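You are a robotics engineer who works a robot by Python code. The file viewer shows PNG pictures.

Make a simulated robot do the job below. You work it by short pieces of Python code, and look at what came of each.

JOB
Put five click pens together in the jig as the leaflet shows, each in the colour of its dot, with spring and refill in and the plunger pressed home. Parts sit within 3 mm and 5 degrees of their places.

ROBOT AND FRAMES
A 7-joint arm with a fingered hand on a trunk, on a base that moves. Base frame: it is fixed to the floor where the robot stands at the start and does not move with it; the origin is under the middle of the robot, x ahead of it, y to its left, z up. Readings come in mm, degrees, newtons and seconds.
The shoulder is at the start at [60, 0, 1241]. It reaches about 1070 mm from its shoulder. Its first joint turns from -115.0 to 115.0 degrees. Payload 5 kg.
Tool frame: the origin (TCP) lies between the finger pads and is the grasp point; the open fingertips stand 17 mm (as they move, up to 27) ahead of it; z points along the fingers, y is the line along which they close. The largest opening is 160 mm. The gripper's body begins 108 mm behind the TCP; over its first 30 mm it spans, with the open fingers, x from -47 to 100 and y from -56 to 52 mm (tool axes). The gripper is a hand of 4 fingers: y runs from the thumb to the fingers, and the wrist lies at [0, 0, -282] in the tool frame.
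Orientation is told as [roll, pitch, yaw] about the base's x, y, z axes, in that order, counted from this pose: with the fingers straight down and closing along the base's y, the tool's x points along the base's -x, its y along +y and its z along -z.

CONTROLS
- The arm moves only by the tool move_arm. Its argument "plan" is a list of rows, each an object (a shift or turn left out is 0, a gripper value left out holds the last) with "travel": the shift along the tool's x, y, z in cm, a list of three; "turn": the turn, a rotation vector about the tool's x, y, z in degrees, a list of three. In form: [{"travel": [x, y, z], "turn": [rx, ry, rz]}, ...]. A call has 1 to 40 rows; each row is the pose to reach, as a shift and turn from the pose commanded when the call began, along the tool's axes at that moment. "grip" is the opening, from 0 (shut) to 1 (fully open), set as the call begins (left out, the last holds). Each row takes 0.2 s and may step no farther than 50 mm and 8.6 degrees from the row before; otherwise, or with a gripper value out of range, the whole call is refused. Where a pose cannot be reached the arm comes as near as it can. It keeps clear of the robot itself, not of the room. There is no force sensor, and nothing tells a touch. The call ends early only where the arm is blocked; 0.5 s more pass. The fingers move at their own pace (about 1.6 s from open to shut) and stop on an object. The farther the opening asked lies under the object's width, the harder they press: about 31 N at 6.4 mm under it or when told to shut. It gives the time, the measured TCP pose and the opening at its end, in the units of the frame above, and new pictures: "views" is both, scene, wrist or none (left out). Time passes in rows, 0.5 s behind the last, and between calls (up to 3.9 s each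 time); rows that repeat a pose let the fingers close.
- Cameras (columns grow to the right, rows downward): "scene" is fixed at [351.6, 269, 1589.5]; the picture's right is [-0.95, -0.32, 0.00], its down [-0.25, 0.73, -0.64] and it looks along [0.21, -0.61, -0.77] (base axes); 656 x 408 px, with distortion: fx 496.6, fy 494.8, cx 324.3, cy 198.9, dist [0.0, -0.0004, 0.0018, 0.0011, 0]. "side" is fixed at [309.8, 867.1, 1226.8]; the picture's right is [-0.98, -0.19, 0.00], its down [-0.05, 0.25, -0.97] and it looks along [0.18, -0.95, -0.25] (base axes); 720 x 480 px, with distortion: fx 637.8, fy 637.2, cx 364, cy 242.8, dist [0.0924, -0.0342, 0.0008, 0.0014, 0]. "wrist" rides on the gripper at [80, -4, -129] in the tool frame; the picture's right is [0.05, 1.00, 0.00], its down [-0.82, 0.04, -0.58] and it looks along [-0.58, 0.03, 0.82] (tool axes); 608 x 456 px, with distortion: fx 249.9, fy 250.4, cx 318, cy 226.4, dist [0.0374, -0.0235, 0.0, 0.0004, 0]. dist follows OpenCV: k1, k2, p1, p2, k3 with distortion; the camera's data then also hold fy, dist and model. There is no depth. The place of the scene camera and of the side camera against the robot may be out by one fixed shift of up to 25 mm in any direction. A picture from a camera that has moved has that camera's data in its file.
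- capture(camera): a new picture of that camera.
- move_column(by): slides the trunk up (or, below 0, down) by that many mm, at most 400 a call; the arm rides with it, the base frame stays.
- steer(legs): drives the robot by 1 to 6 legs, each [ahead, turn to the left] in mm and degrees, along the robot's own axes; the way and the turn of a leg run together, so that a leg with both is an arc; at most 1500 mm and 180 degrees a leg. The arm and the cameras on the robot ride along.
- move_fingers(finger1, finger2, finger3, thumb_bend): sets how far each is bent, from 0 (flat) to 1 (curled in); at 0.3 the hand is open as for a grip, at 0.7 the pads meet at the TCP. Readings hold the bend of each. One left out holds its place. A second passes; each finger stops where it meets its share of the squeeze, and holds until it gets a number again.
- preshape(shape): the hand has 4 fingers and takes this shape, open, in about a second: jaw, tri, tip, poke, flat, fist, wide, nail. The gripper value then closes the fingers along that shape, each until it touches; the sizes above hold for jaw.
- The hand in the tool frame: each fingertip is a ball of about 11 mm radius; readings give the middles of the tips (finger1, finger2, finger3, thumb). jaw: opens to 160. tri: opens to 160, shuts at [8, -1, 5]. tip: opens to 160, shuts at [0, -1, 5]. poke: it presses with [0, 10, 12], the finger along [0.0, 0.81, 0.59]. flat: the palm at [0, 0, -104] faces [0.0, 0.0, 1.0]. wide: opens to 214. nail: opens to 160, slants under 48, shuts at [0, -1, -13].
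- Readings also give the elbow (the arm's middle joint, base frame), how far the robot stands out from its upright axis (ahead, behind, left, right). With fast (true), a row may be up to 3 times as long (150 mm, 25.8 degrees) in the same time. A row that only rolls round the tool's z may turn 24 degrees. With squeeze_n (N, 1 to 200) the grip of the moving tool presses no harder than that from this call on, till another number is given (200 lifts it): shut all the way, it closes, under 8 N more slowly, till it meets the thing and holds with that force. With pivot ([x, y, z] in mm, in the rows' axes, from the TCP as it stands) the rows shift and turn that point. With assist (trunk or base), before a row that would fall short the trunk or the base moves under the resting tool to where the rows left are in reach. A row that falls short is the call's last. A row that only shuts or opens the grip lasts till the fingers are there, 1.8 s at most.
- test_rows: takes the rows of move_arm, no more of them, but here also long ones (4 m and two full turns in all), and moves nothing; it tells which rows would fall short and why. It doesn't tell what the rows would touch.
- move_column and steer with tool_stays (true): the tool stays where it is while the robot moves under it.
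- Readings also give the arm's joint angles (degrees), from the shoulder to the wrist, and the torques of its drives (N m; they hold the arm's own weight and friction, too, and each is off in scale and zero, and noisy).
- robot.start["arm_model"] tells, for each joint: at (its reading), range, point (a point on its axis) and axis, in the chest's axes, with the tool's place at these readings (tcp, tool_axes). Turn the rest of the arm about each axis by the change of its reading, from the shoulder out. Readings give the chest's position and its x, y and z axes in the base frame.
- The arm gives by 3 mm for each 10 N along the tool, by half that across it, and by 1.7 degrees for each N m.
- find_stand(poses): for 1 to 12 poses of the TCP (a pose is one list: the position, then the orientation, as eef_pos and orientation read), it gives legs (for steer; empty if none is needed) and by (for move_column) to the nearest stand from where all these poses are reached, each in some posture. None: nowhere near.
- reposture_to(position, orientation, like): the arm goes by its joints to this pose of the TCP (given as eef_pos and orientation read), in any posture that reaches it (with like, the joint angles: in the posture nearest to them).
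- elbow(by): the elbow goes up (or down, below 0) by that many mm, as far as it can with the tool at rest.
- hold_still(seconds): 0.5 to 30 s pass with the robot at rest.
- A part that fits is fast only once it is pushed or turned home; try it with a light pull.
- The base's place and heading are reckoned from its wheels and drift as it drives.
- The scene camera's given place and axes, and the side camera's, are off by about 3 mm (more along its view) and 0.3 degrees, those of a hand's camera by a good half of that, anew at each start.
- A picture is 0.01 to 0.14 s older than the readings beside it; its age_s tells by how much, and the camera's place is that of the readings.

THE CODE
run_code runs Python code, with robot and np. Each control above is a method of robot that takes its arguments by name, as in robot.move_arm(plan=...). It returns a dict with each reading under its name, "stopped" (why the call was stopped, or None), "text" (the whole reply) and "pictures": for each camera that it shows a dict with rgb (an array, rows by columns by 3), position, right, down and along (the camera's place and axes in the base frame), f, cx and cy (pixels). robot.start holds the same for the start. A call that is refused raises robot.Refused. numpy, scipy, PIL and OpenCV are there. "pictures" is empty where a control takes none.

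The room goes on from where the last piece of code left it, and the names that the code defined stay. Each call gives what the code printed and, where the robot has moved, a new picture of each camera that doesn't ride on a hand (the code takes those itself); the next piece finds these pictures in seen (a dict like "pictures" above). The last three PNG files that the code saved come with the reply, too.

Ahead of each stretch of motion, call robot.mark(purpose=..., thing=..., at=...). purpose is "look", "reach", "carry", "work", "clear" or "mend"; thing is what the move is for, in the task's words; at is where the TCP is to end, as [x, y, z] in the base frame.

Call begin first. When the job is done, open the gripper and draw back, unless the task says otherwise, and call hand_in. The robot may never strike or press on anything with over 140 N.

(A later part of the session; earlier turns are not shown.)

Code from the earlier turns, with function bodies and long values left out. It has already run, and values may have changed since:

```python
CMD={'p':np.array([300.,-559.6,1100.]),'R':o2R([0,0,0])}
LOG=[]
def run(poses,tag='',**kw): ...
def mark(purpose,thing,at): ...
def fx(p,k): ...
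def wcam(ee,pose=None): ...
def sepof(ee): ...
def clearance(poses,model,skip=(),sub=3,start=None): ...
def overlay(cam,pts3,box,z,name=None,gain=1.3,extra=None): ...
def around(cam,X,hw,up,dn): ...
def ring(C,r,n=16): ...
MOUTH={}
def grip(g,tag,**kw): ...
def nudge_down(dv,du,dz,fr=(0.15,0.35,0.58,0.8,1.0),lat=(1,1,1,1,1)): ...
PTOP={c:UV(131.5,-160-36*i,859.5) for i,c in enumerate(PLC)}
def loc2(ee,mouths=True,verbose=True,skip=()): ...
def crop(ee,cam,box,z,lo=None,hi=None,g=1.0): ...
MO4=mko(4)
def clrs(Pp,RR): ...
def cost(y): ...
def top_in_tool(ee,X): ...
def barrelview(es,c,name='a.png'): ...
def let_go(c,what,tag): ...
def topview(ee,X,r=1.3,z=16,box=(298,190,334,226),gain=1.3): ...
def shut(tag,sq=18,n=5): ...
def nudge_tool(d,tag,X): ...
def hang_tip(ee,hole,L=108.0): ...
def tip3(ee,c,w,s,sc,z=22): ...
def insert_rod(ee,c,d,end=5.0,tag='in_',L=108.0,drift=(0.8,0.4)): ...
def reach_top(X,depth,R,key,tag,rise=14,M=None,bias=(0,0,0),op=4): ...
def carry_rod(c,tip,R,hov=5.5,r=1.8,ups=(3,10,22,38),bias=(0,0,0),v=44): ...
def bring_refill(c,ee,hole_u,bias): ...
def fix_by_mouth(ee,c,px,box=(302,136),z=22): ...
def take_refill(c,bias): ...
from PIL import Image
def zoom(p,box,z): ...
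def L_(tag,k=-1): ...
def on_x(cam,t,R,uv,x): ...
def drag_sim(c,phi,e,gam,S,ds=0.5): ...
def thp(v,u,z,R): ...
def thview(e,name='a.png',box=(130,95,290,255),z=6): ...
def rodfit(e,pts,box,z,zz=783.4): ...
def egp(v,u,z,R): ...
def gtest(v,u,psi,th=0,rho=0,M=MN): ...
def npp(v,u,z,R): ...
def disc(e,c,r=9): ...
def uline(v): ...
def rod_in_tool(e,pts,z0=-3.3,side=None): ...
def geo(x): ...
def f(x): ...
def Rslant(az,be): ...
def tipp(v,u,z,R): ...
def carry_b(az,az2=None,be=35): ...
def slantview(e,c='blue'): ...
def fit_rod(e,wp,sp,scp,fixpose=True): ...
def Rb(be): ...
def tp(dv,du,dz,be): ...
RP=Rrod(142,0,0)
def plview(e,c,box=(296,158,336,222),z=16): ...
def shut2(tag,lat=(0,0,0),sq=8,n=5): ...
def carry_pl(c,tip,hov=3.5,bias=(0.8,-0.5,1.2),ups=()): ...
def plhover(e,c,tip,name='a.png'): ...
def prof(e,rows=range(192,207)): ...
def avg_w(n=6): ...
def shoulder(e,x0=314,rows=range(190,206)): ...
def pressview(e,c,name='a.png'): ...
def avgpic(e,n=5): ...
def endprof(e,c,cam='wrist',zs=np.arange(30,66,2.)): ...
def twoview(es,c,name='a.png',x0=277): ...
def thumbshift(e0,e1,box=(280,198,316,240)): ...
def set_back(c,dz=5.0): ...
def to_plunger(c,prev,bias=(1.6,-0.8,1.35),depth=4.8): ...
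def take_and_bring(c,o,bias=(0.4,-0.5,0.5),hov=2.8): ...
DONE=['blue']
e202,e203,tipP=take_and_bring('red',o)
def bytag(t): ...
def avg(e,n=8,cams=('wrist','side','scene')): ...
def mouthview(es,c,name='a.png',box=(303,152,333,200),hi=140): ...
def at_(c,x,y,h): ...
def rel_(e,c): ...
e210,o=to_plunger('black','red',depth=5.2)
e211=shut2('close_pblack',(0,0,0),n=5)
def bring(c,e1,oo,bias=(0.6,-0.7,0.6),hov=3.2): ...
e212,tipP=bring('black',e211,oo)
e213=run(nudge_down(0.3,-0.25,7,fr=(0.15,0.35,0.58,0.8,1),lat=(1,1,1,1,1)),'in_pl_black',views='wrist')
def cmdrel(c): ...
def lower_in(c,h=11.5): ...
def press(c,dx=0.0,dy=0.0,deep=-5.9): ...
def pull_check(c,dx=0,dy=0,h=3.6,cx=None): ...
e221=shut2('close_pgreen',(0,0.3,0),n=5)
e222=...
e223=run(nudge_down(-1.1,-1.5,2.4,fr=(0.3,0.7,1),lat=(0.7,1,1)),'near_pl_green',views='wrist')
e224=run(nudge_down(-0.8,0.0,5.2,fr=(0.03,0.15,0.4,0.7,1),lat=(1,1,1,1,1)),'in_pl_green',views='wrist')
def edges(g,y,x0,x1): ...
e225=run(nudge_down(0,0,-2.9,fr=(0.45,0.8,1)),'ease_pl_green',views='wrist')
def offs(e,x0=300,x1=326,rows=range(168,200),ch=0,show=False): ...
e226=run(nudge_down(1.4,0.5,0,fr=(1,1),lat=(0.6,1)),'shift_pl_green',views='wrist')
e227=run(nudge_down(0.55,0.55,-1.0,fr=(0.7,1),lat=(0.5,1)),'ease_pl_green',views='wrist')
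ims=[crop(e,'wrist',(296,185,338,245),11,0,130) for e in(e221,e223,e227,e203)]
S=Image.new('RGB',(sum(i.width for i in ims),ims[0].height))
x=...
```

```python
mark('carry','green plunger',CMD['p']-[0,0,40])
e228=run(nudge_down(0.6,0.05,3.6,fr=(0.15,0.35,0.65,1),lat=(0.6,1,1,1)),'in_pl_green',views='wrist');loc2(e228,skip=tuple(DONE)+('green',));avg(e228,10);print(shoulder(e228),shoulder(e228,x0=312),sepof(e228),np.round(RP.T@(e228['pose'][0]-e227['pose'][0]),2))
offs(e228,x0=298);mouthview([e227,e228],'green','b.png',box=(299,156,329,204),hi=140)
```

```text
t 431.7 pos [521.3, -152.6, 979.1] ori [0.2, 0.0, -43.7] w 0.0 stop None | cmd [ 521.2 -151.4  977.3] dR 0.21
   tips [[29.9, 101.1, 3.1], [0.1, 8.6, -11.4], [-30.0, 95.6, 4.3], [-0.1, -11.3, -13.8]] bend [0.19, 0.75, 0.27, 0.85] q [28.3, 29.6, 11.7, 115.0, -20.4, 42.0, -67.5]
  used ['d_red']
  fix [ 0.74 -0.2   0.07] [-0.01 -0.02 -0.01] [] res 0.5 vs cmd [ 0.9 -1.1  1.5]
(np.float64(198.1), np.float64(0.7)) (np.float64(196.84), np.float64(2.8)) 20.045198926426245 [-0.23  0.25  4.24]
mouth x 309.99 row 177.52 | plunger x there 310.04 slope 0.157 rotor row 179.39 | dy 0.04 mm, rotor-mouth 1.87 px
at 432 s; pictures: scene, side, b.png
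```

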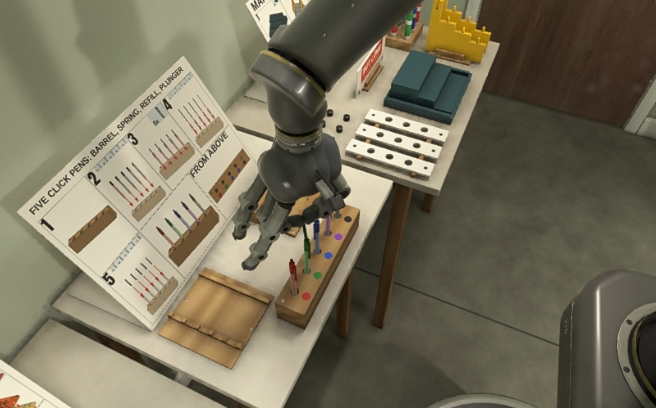

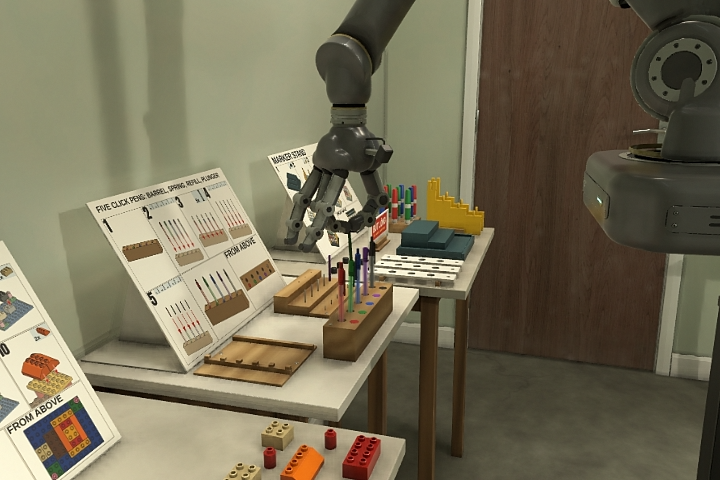

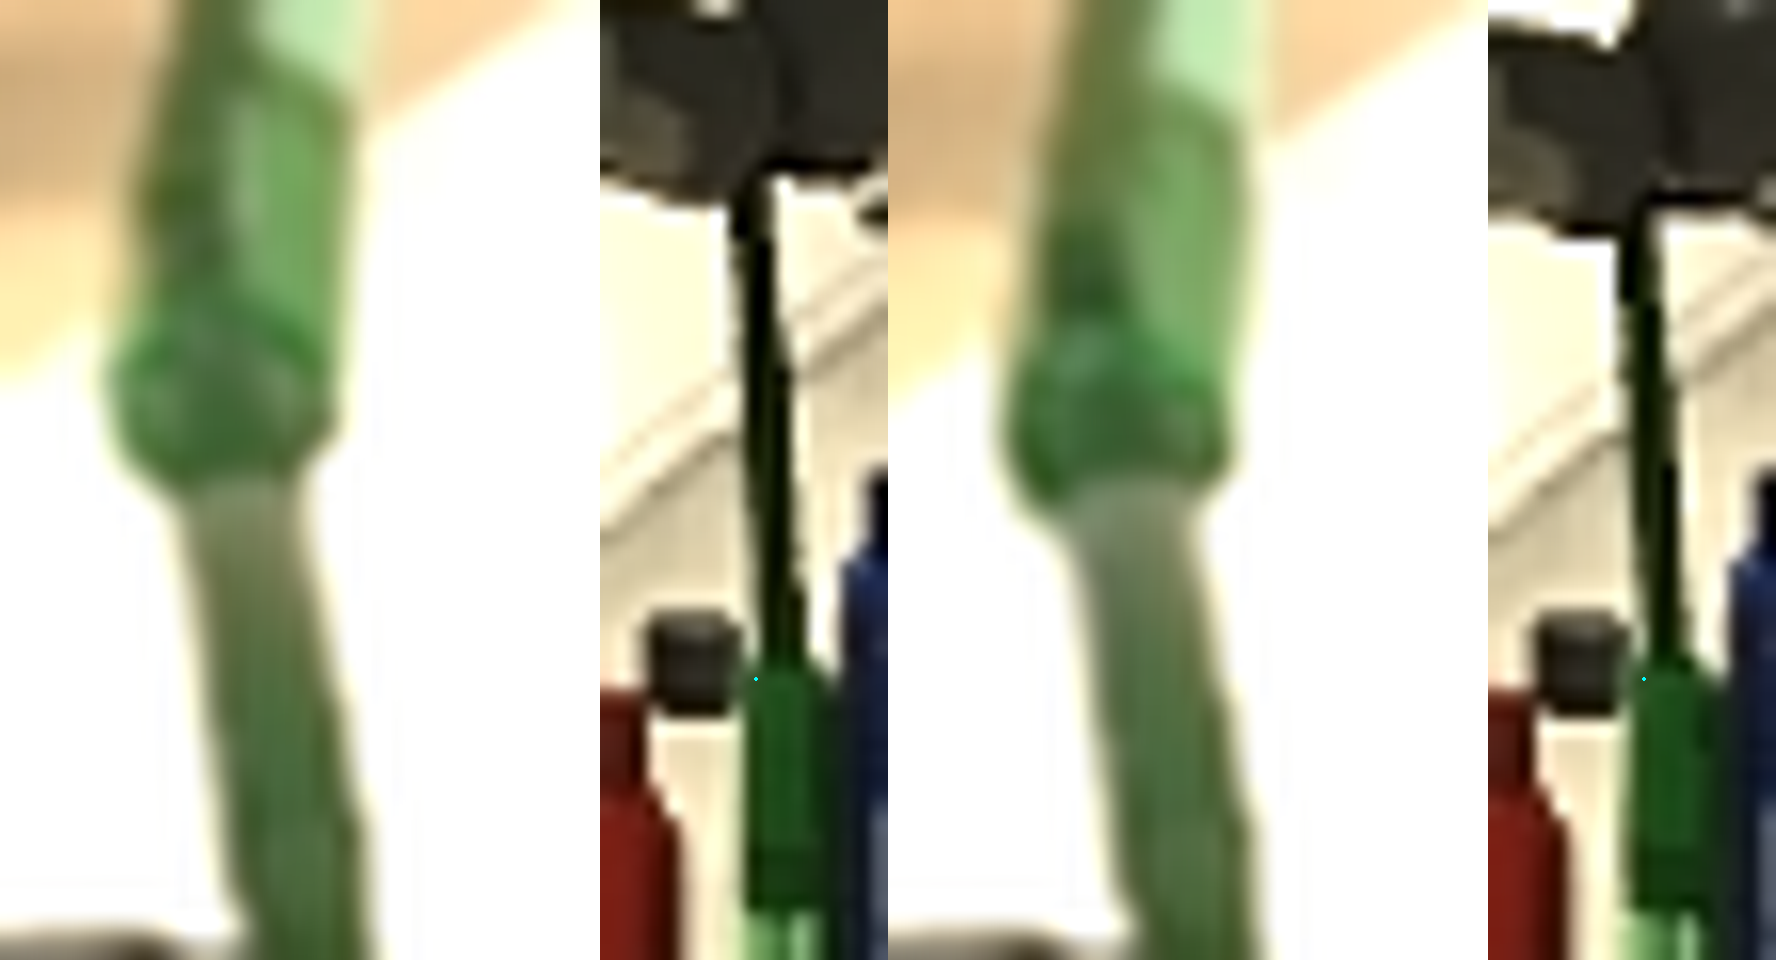

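```python
x,y,z=cmdrel('green');print(x,y,z)
ps=[at_('green',x+0.3,y-2.2,-z-2.5),at_('green',x+0.6,y-3.8,-z-7),at_('green',x+0.8,y-3.4,-z-14),at_('green',x+1,y-2.4,-z-23),at_('green',x+1,y-1.6,16),at_('green',x+1,y-1.2,11.5)]
e229=run(ps,'in2_pl_green',views='wrist');loc2(e229,skip=tuple(DONE)+('green',));avg(e229,4);print(shoulder(e229),sepof(e229),np.round(cmdrel('green'),1),rel_(e229,'green'))
twoview([e229],'green',x0=288)
```

```text
0.4252979049174083 0.26718629984828307 -48.200000000000045
t 433.5 pos [519.2, -153.9, 940.3] ori [0.2, 0.0, -43.7] w 0.0 stop None | cmd [ 519.6 -151.6  940.6] dR 0.21
   tips [[29.9, 101.1, 3.1], [0.1, 8.6, -11.4], [-30.0, 95.6, 4.3], [-0.1, -11.3, -13.8]] bend [0.19, 0.75, 0.27, 0.85] q [27.5, 33.8, 10.6, 115.4, -20.4, 36.8, -65.0]
  used ['jig_screw', 'd_red', 'd_green', 'd_black']
  fix [ 0.77 -0.14  0.81] [-0.01 -0.02 -0.03] [] res 1.0 vs cmd [ 0.5 -1.6  0.8]
(np.float64(194.12), np.float64(9.6)) 20.045198926426245 [  1.4  -0.9 -11.5] [  0.   -1.8 -12.3]
at 433 s; pictures: scene, side, a.png
```

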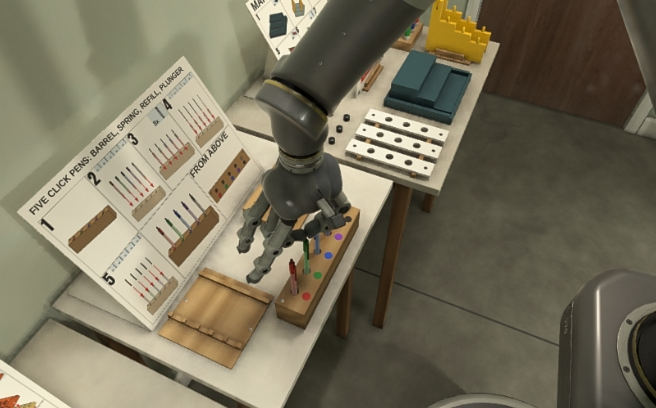

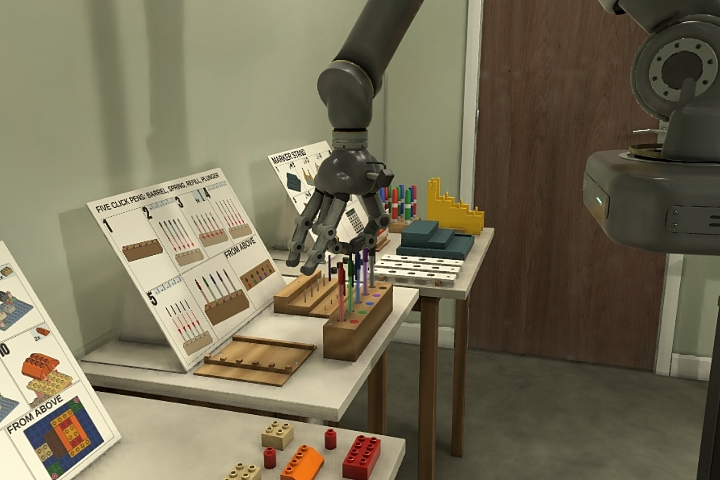

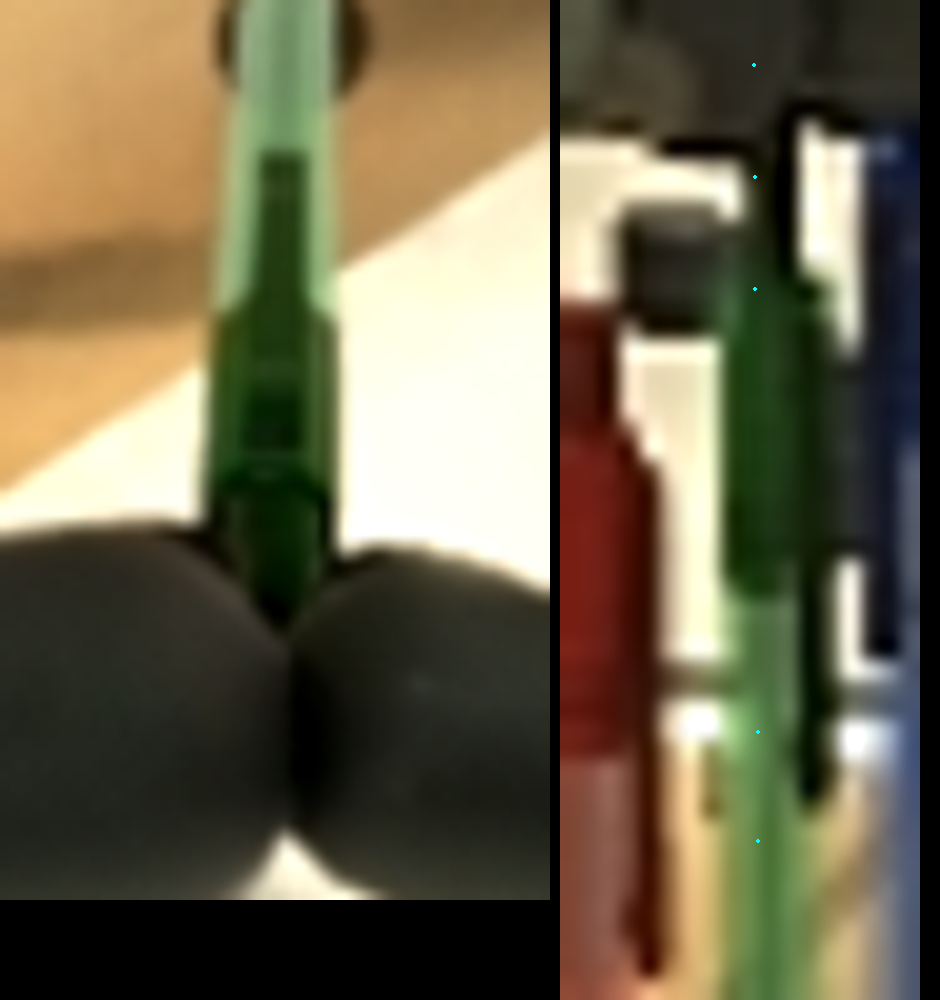

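```python
mark('clear','green plunger',CMD['p'])
e230=grip(4/160,'rel_pgreen',views='wrist');loc2(e230,skip=tuple(DONE)+('green',));avg(e230,4);print(rel_(e230,'green'))
twoview([e229,e230],'green',x0=288)
x,y,z=cmdrel('green');ps=[at_('green',x+0.3,y+13.5,h) for h in(12,5,-1,-5.9)];clearance(ps,MO4,skip=('b_green','clip_green'))
```

```text
t 434.8 pos [519.3, -153.9, 940.5] ori [0.2, 0.0, -43.7] w 4.1 stop None | cmd [ 519.6 -151.6  940.6] dR 0.21
   tips [[30.0, 125.2, -15.3], [-0.1, 11.9, -11.6], [-29.8, 124.6, -14.0], [-0.3, -13.6, -13.2]] bend [0.01, 0.74, 0.01, 0.85] q [27.5, 33.8, 10.6, 115.4, -20.4, 36.7, -65.0]
  used ['jig_screw', 'd_red', 'd_green', 'd_purple']
  fix [ 0.77 -0.18  0.63] [-0.   -0.02 -0.04] [] res 1.0 vs cmd [ 0.6 -1.6  0.8]
[ -0.   -1.8 -12.3]
  clear: [('f2-clip_red', 9.5, 3), ('f2-b_red', 12.2, 3), ('f2-top_red', 12.7, 3), ('th-clip_blue', 14.7, 3), ('th-top_blue', 16.4, 3), ('th-b_blue', 17.2, 3)]
at 435 s; pictures: scene, side, a.png
```

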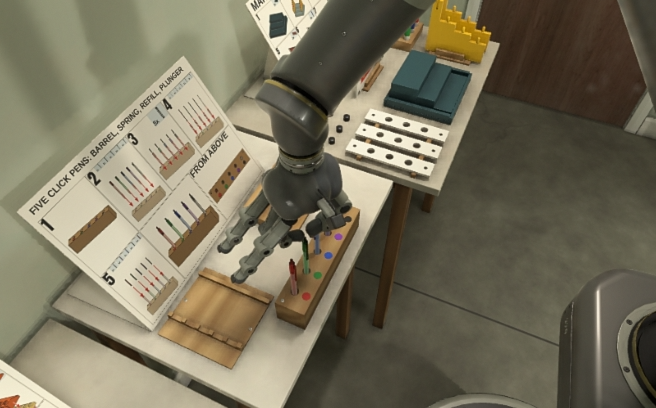

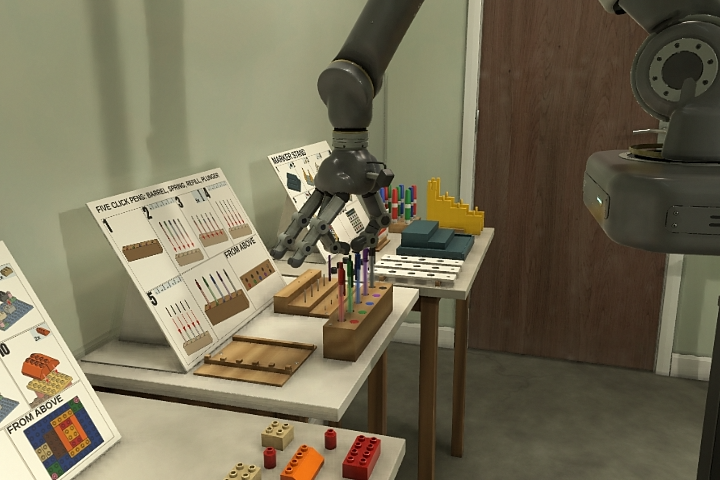

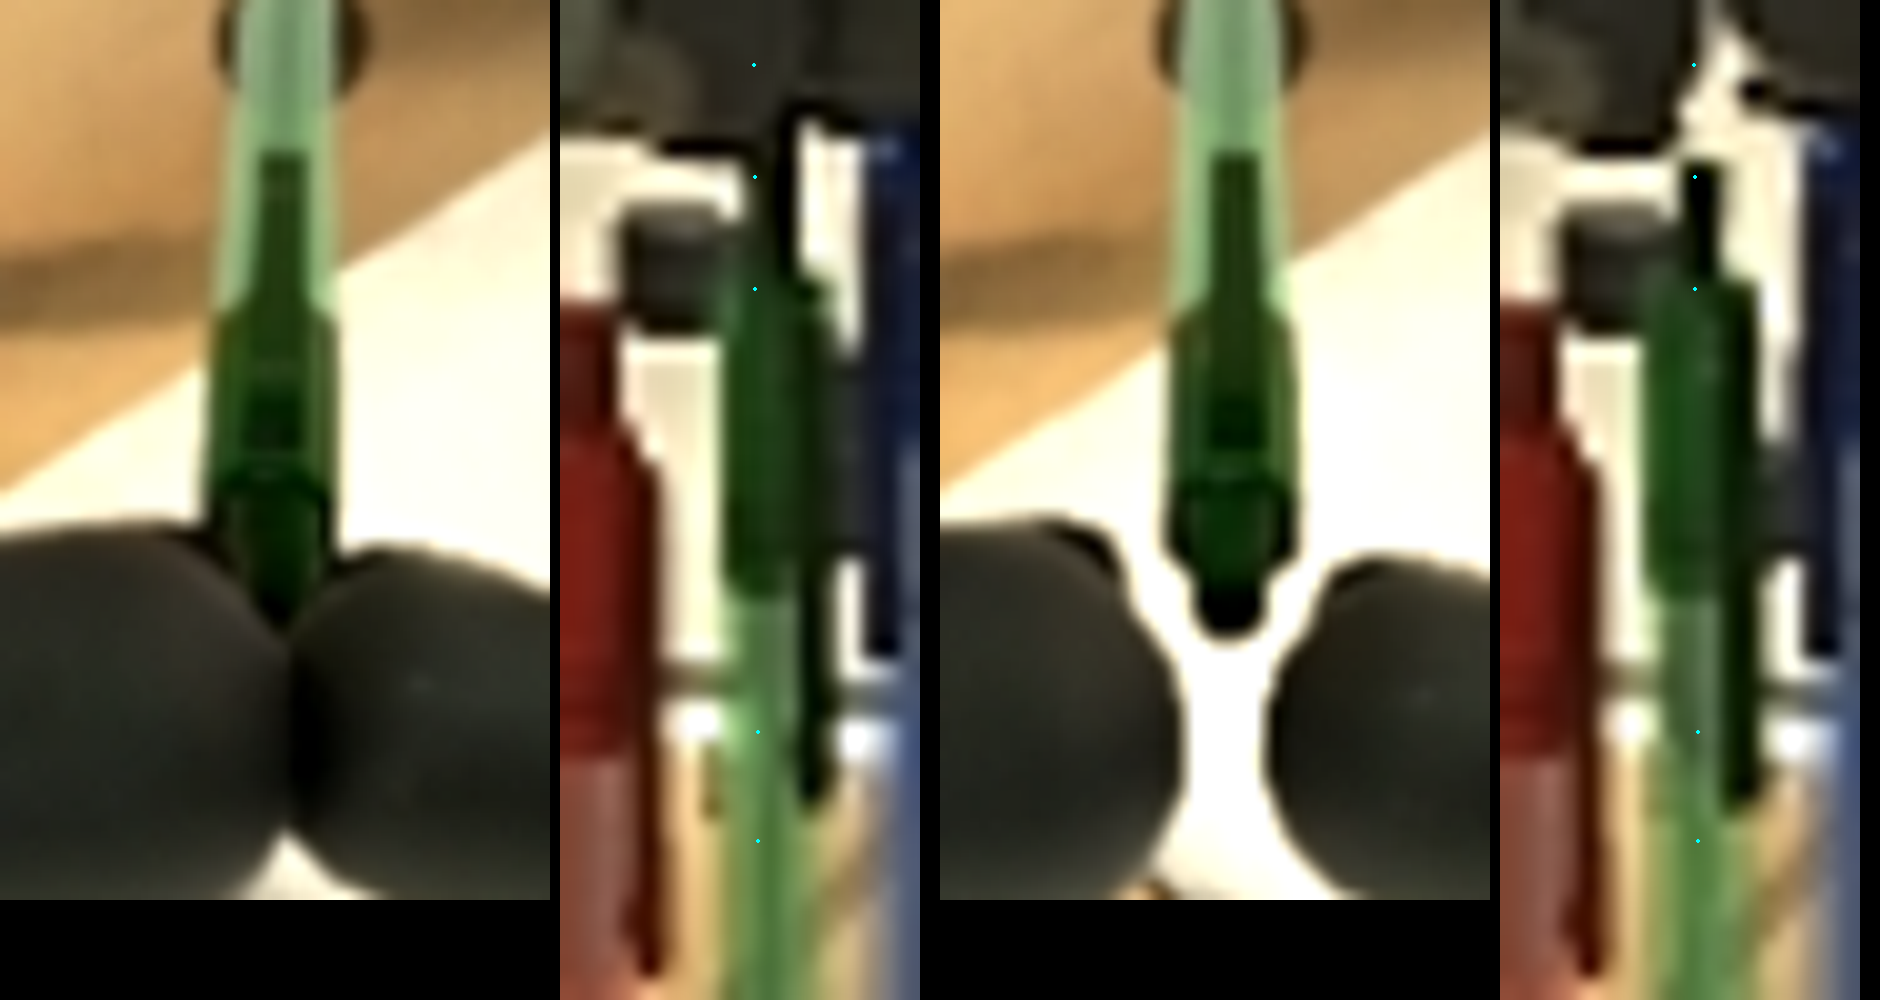

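```python
e231=press('green',deep=-5.7)
twoview([e230,e231],'green',x0=288)
```

```text
clear: [('f2-clip_red', 9.6, 6), ('f2-b_red', 12.2, 6), ('f2-top_red', 12.7, 8), ('th-clip_blue', 14.8, 7), ('th-top_blue', 16.4, 6), ('th-b_blue', 17.3, 7)]
every row is in reach
t 437.8 pos [519.9, -151.1, 941.6] ori [0.2, 0.0, -43.7] w 4.7 stop None | cmd [ 520.1 -150.9  941.6] dR 0.21
   tips [[29.8, 123.5, -13.4], [-0.1, 11.9, -11.6], [-30.3, 123.5, -13.3], [0.5, -15.1, -13.7]] bend [0.01, 0.74, 0.02, 0.6] q [27.4, 33.8, 10.7, 115.3, -20.4, 36.9, -65.0]
  used ['jig_screw', 'd_red', 'd_green']
  fix [ 1.53 -1.31  0.29] [-0.01 -0.02 -0.03] [] res 1.4 vs cmd [ 1.3 -1.3  0.3]
[  1.6  -0.1 -12.5] [ -0.2  -0.3 -12.8]
at 438 s; pictures: scene, side, a.png
```

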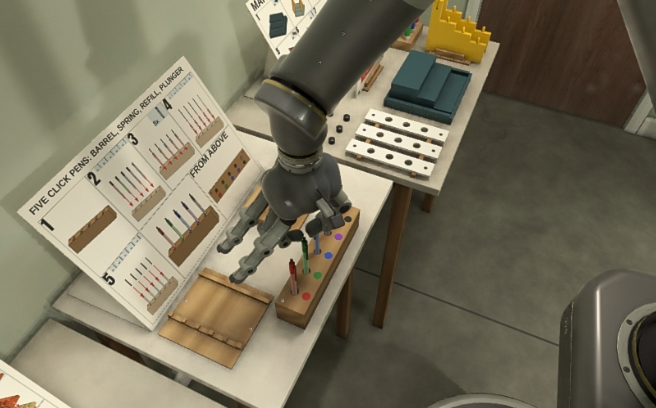

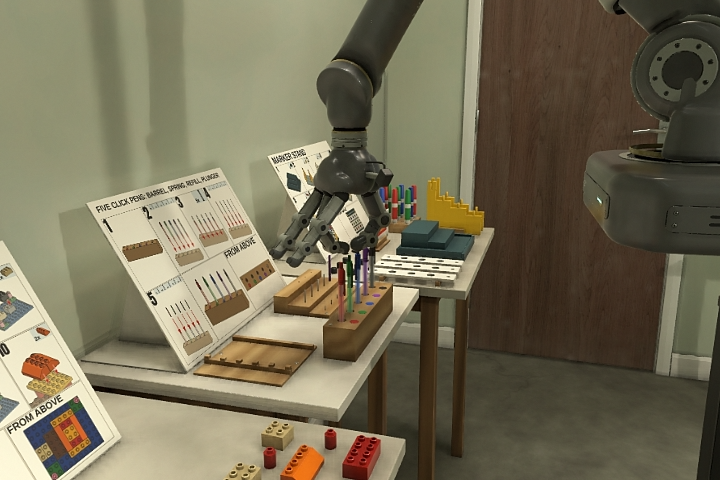

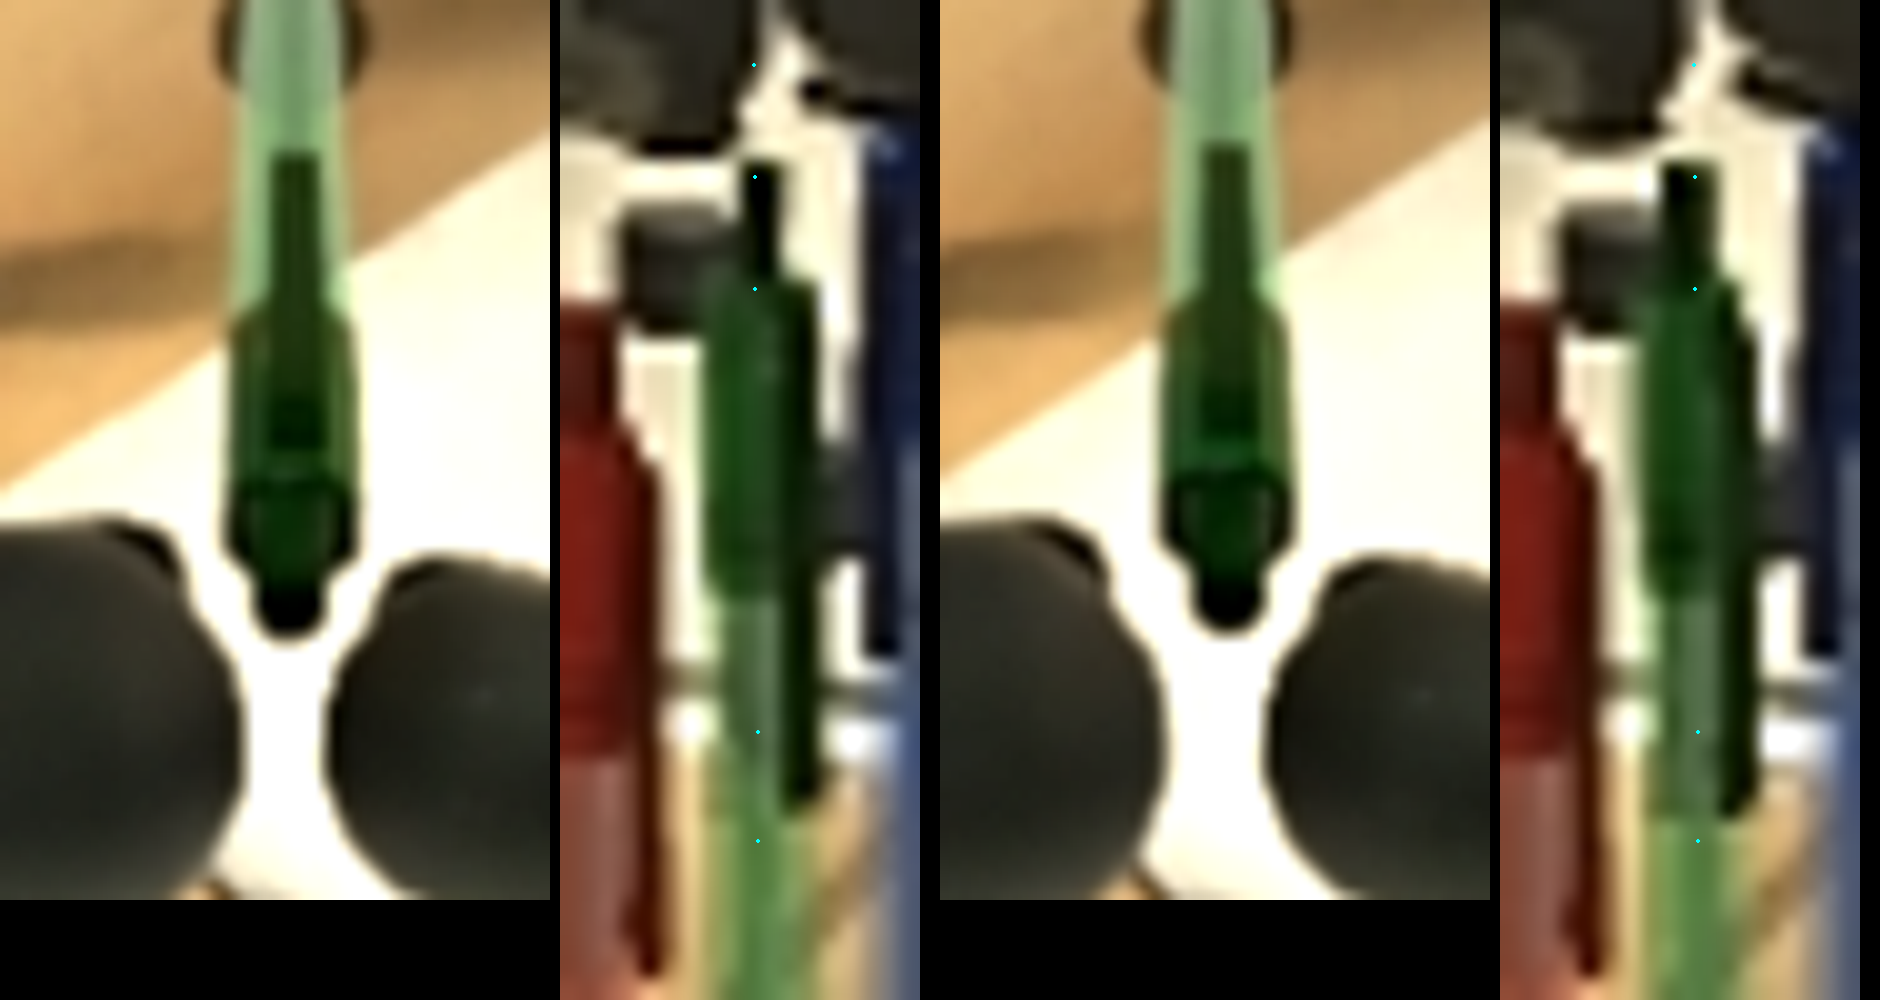

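```python
e232,e233=pull_check('green',0,0.5,h=4.0)
```

```text
t 438.8 pos [521.2, -152.1, 933.8] ori [0.2, 0.0, -43.7] w 4.7 stop None | cmd [ 520.4 -150.5  933.1] dR 0.21
   tips [[29.8, 123.5, -13.4], [-0.1, 11.9, -11.6], [-30.3, 123.5, -13.3], [0.5, -15.1, -13.7]] bend [0.01, 0.74, 0.02, 0.6] q [27.1, 34.7, 10.4, 115.3, -20.4, 35.8, -64.2]
t 440.9 pos [521.1, -151.3, 938.3] ori [0.2, 0.0, -43.7] w 0.0 stop None | cmd [ 520.4 -150.5  938.3] dR 0.21
   tips [[29.8, 97.7, 2.9], [0.0, 9.0, -12.4], [-29.8, 105.9, -0.8], [0.4, -11.8, -13.9]] bend [0.25, 0.75, 0.16, 0.85] q [27.3, 34.2, 10.6, 115.2, -20.4, 36.5, -64.7]
  used ['jig_screw', 'd_red', 'd_green']
  fix [ 0.51 -0.3   0.15] [-0.   -0.02 -0.02] [] res 0.9 vs cmd [ 0.9 -1.3  0.7]
[ 0.2 -0.1 -9.9] 20.8578522384257
at 441 s; pictures: scene, side, a.png
```

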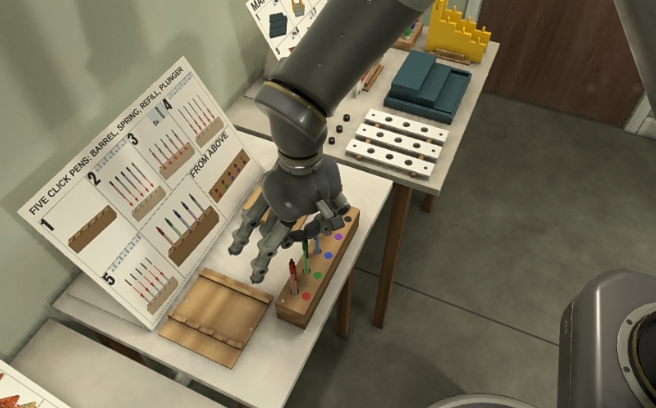

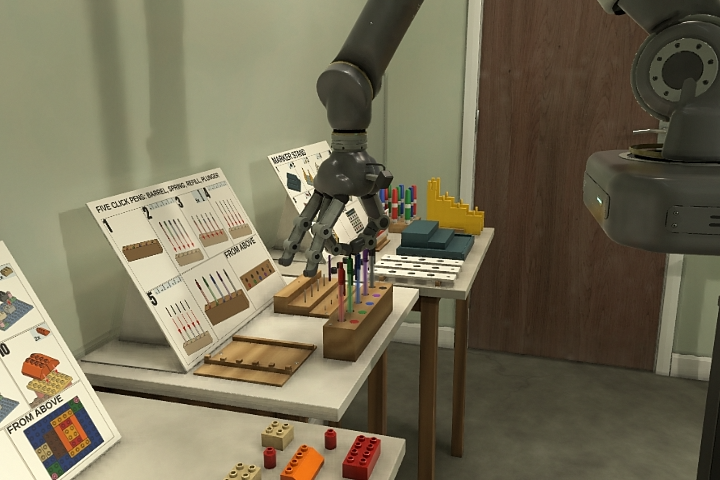

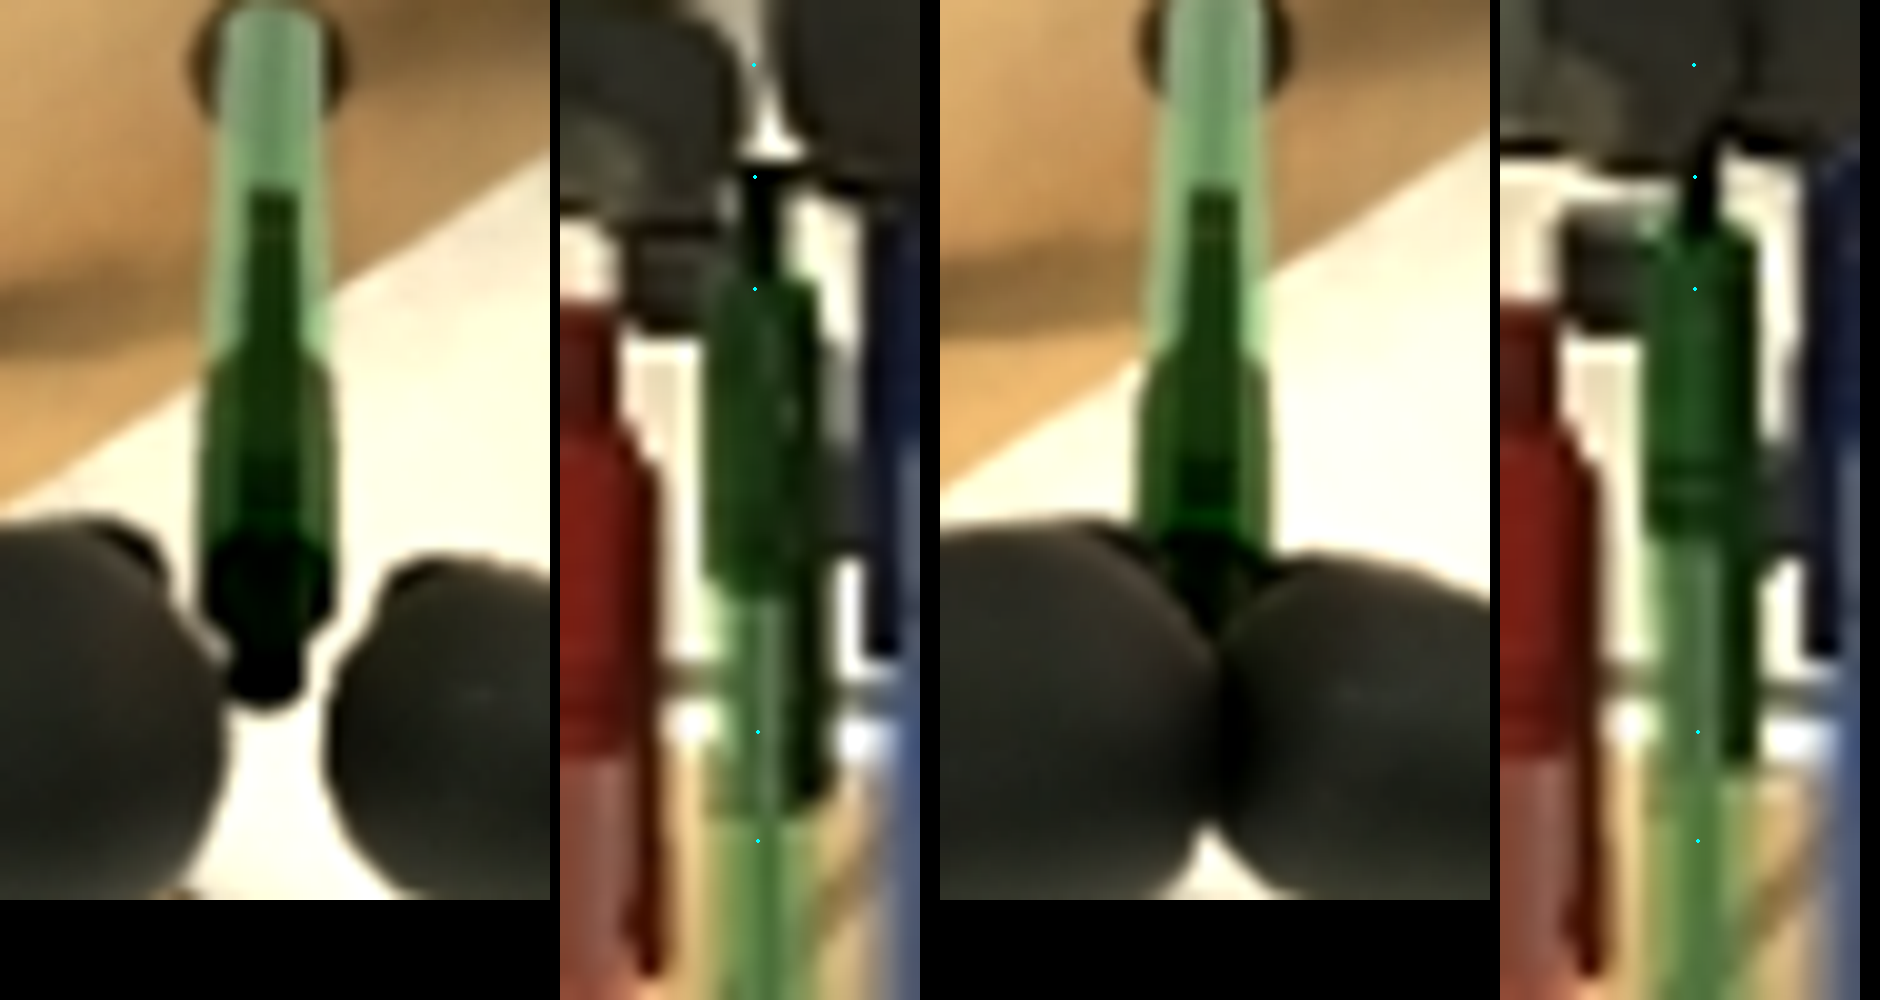

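```python
e234=set_back('green',5.2);DONE.append('green')
e235,o=to_plunger('purple','green',depth=5.2,bias=(1.3,-1.1,1.2))
avg(e235,6)
C=fx(e235['pictures']['side'],'D');overlay(C,None,(290,230,400,360),7,'b.png',gain=1.2,extra=np.array([MOUTH[c]+[0,0,z] for c in MOUTH for z in(0,10)]))
ims=[crop(e,'wrist',(296,165,338,245),11,0,130) for e in(e210,e211,e235)]
S=Image.new('RGB',(sum(i.width for i in ims),ims[0].height));x=0
for i in ims:S.paste(i,(x,0));x+=i.width
S.save('a.png')
ims=[overlay(c_,None,around(c_,MOUTH['purple'],12,12,22),22,None,gain=1.2,extra=ring(MOUTH['purple'],4.7,8)) for c_ in(fx(e235['pictures']['side'],'D'),fx(e235['pictures']['scene'],'S'))]
cam=wcam(e212);ims.append(overlay(cam,None,around(cam,MOUTH['purple'],14,18,14),22,None,gain=1.6,extra=ring(MOUTH['purple'],4.7,8)))
S=Image.new('RGB',(sum(i.width for i in ims),ims[0].height));x=0
for i in ims:S.paste(i,(x,0));x+=i.width
S.save('c.png')
```

```text
t 441.8 pos [521.2, -150.1, 933.9] ori [0.2, 0.0, -43.7] w 0.0 stop None | cmd [ 520.4 -150.5  933.1] dR 0.21
   tips [[29.3, 94.7, 3.2], [0.0, 9.0, -12.4], [-30.2, 98.7, 3.3], [0.4, -11.8, -13.9]] bend [0.27, 0.75, 0.23, 0.85] q [27.0, 34.7, 10.4, 115.2, -20.4, 35.8, -64.3]
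  best len 303 clr 12.5 wrist 484
  clear: [('th-top_blue', 14.7, 0), ('f2-top_green', 15.8, 0), ('f3-leaflet', 16.1, 11), ('th-top_black', 18.1, 3), ('th-clip_black', 19.3, 3), ('th-top_green', 19.9, 0)]
15 every row is in reach
t 445.5 pos [626.7, -421.8, 851.6] ori [0.2, 0.0, -43.7] w 3.9 stop None | cmd [ 624.8 -421.6  853.4] dR 0.21
   tips [[30.1, 124.1, -15.7], [0.3, 12.5, -12.4], [-29.5, 124.9, -14.7], [0.5, -14.9, -14.4]] bend [0.02, 0.73, 0.02, 0.85] q [41.5, 67.8, 9.0, 61.0, -26.6, 60.7, -94.2]
  fix [-0.05 -1.25  0.16] [-0.01  0.01  0.01] [] res 0.3 vs cmd [ 0.5 -1.3 -0.3]
  used ['s1']
top in tool [-0.53  0.72 -6.71]
at 445 s; pictures: scene, side, b.png, a.png, c.png
```

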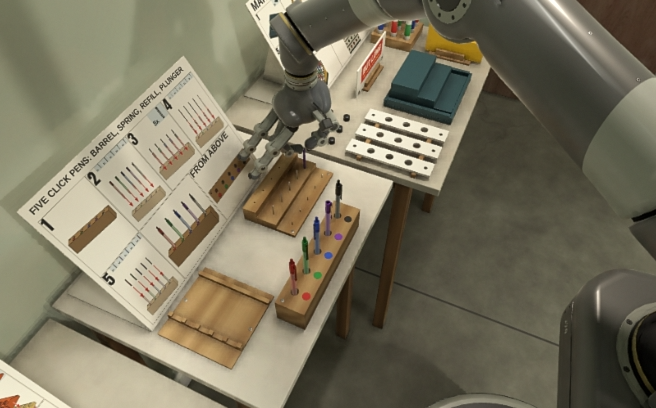

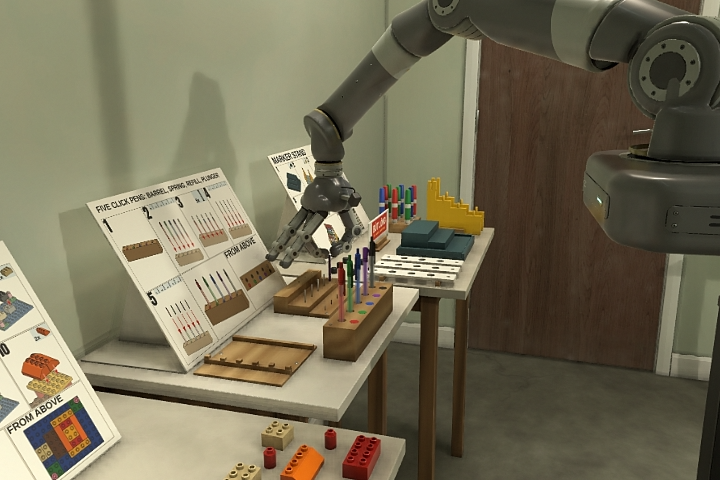

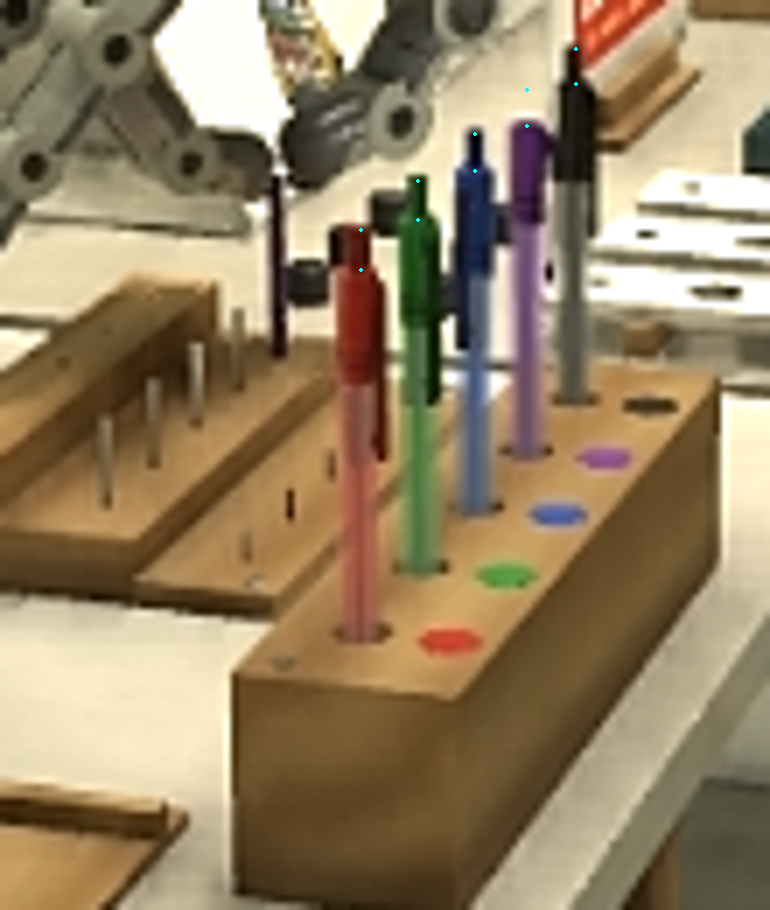

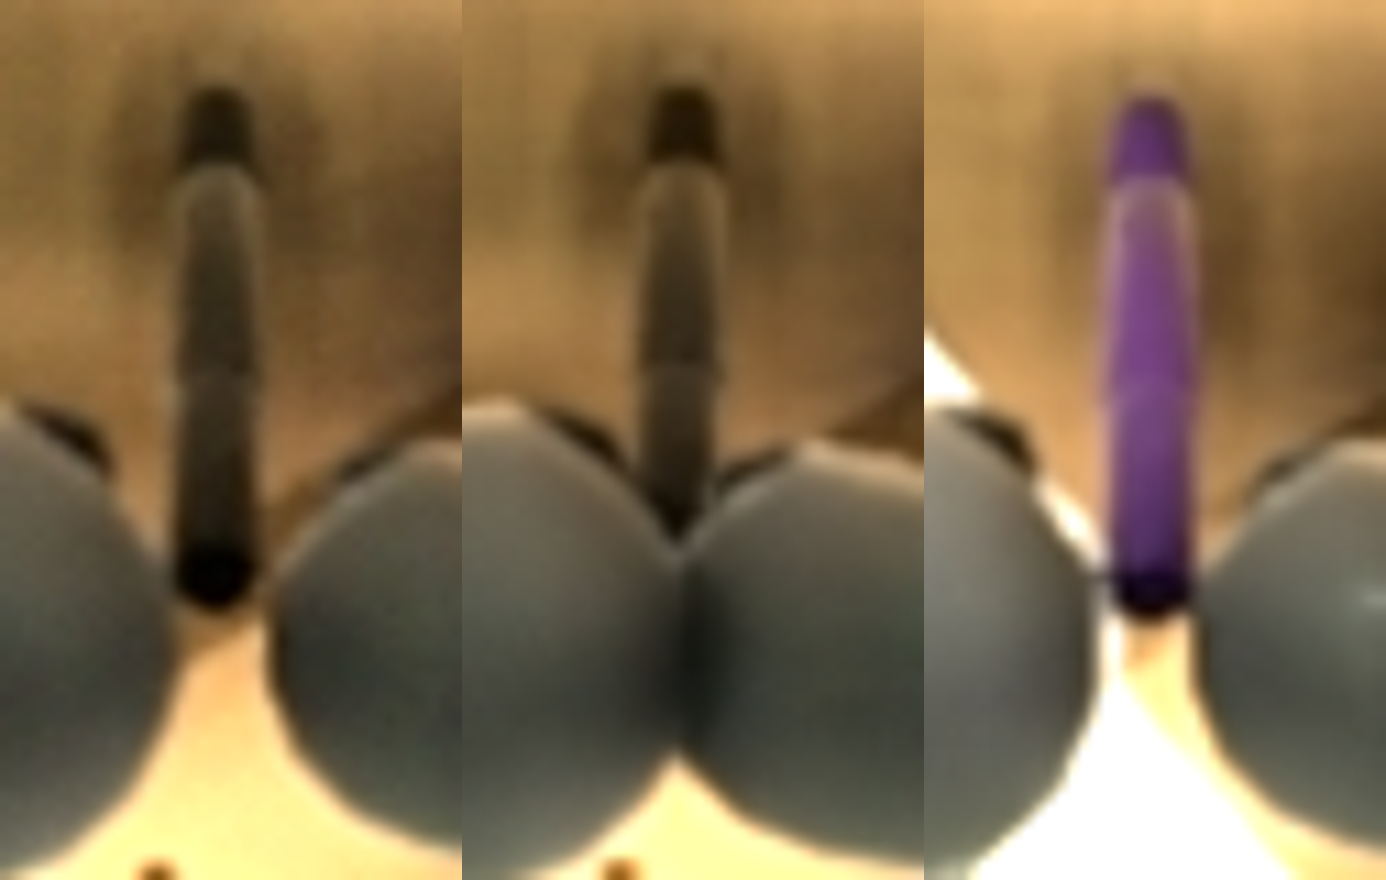

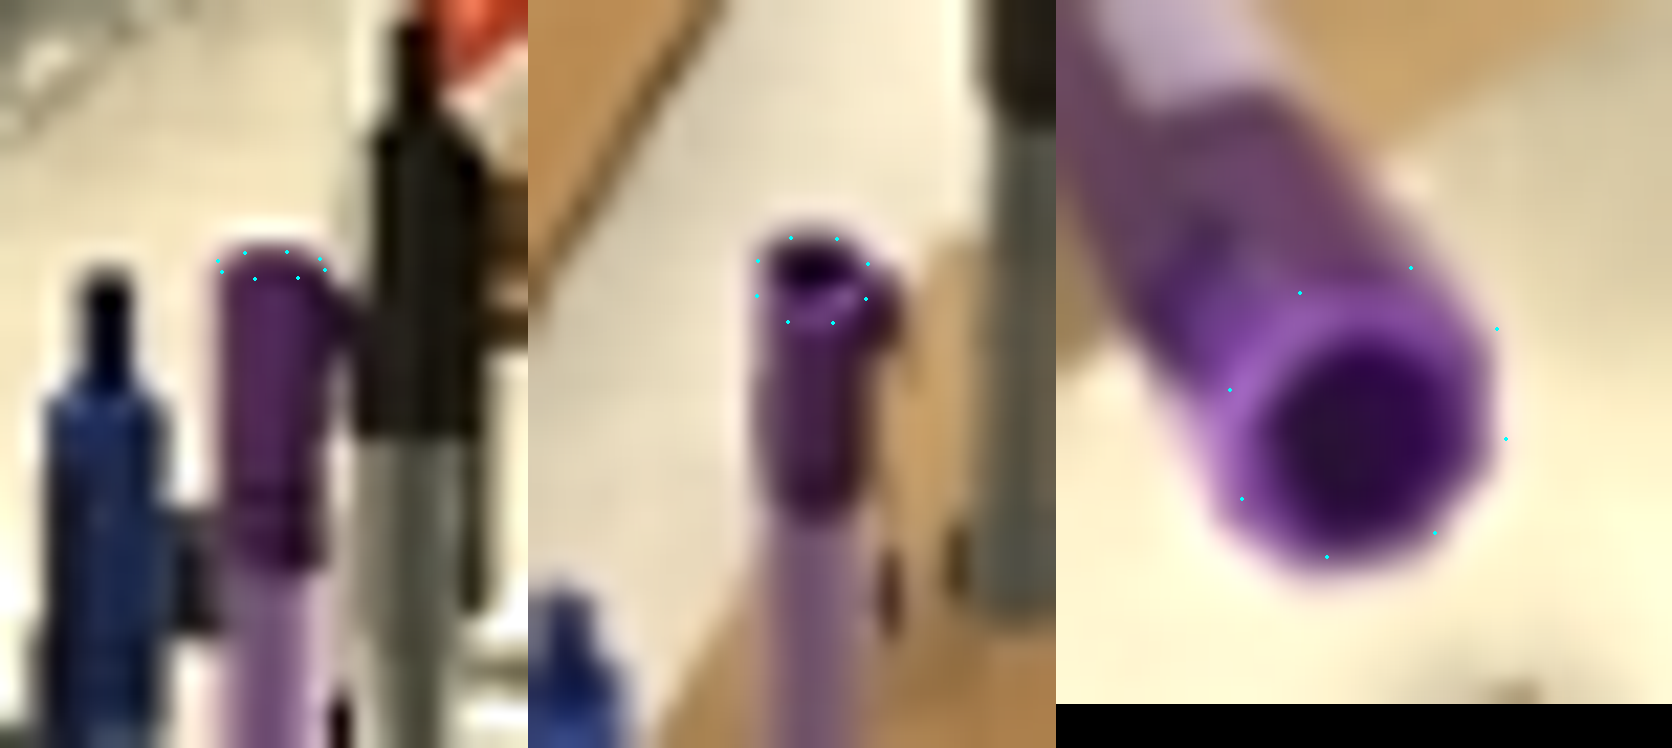

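```python
e236=shut2('close_ppurple',(-0.3,1.1,-0.3),n=5);oo=top_in_tool(e236,PTOP['purple']);avg(e236,4,('wrist',));print(np.round(oo,2),shoulder(e236))
ims=[crop(e,'wrist',(296,165,338,245),11,0,130) for e in(LOG[190],e211,e221,e236)]
S=Image.new('RGB',(sum(i.width for i in ims),ims[0].height));x=0
for i in ims:S.paste(i,(x,0));x+=i.width
S.save('a.png')
```

```text
t 446.9 pos [626.3, -421.5, 854.7] ori [0.2, 0.0, -43.7] w 0.0 stop None | cmd [ 625.8 -421.   853.7] dR 0.21
   tips [[29.6, 107.7, -2.3], [-0.5, 9.1, -12.3], [-29.9, 106.6, -2.7], [0.3, -12.4, -14.0]] bend [0.17, 0.75, 0.17, 0.85] q [41.4, 67.8, 8.9, 60.9, -26.7, 60.8, -94.2]
  fix [0. 0. 0.] [0. 0. 0.] [] res 0 vs cmd [ 0.  -0.3  0.9]
  used []
sep 21.6
[-1.22 -0.95 -5.24] (np.float64(196.48), np.float64(2.0))
at 447 s; pictures: scene, side, a.png
```

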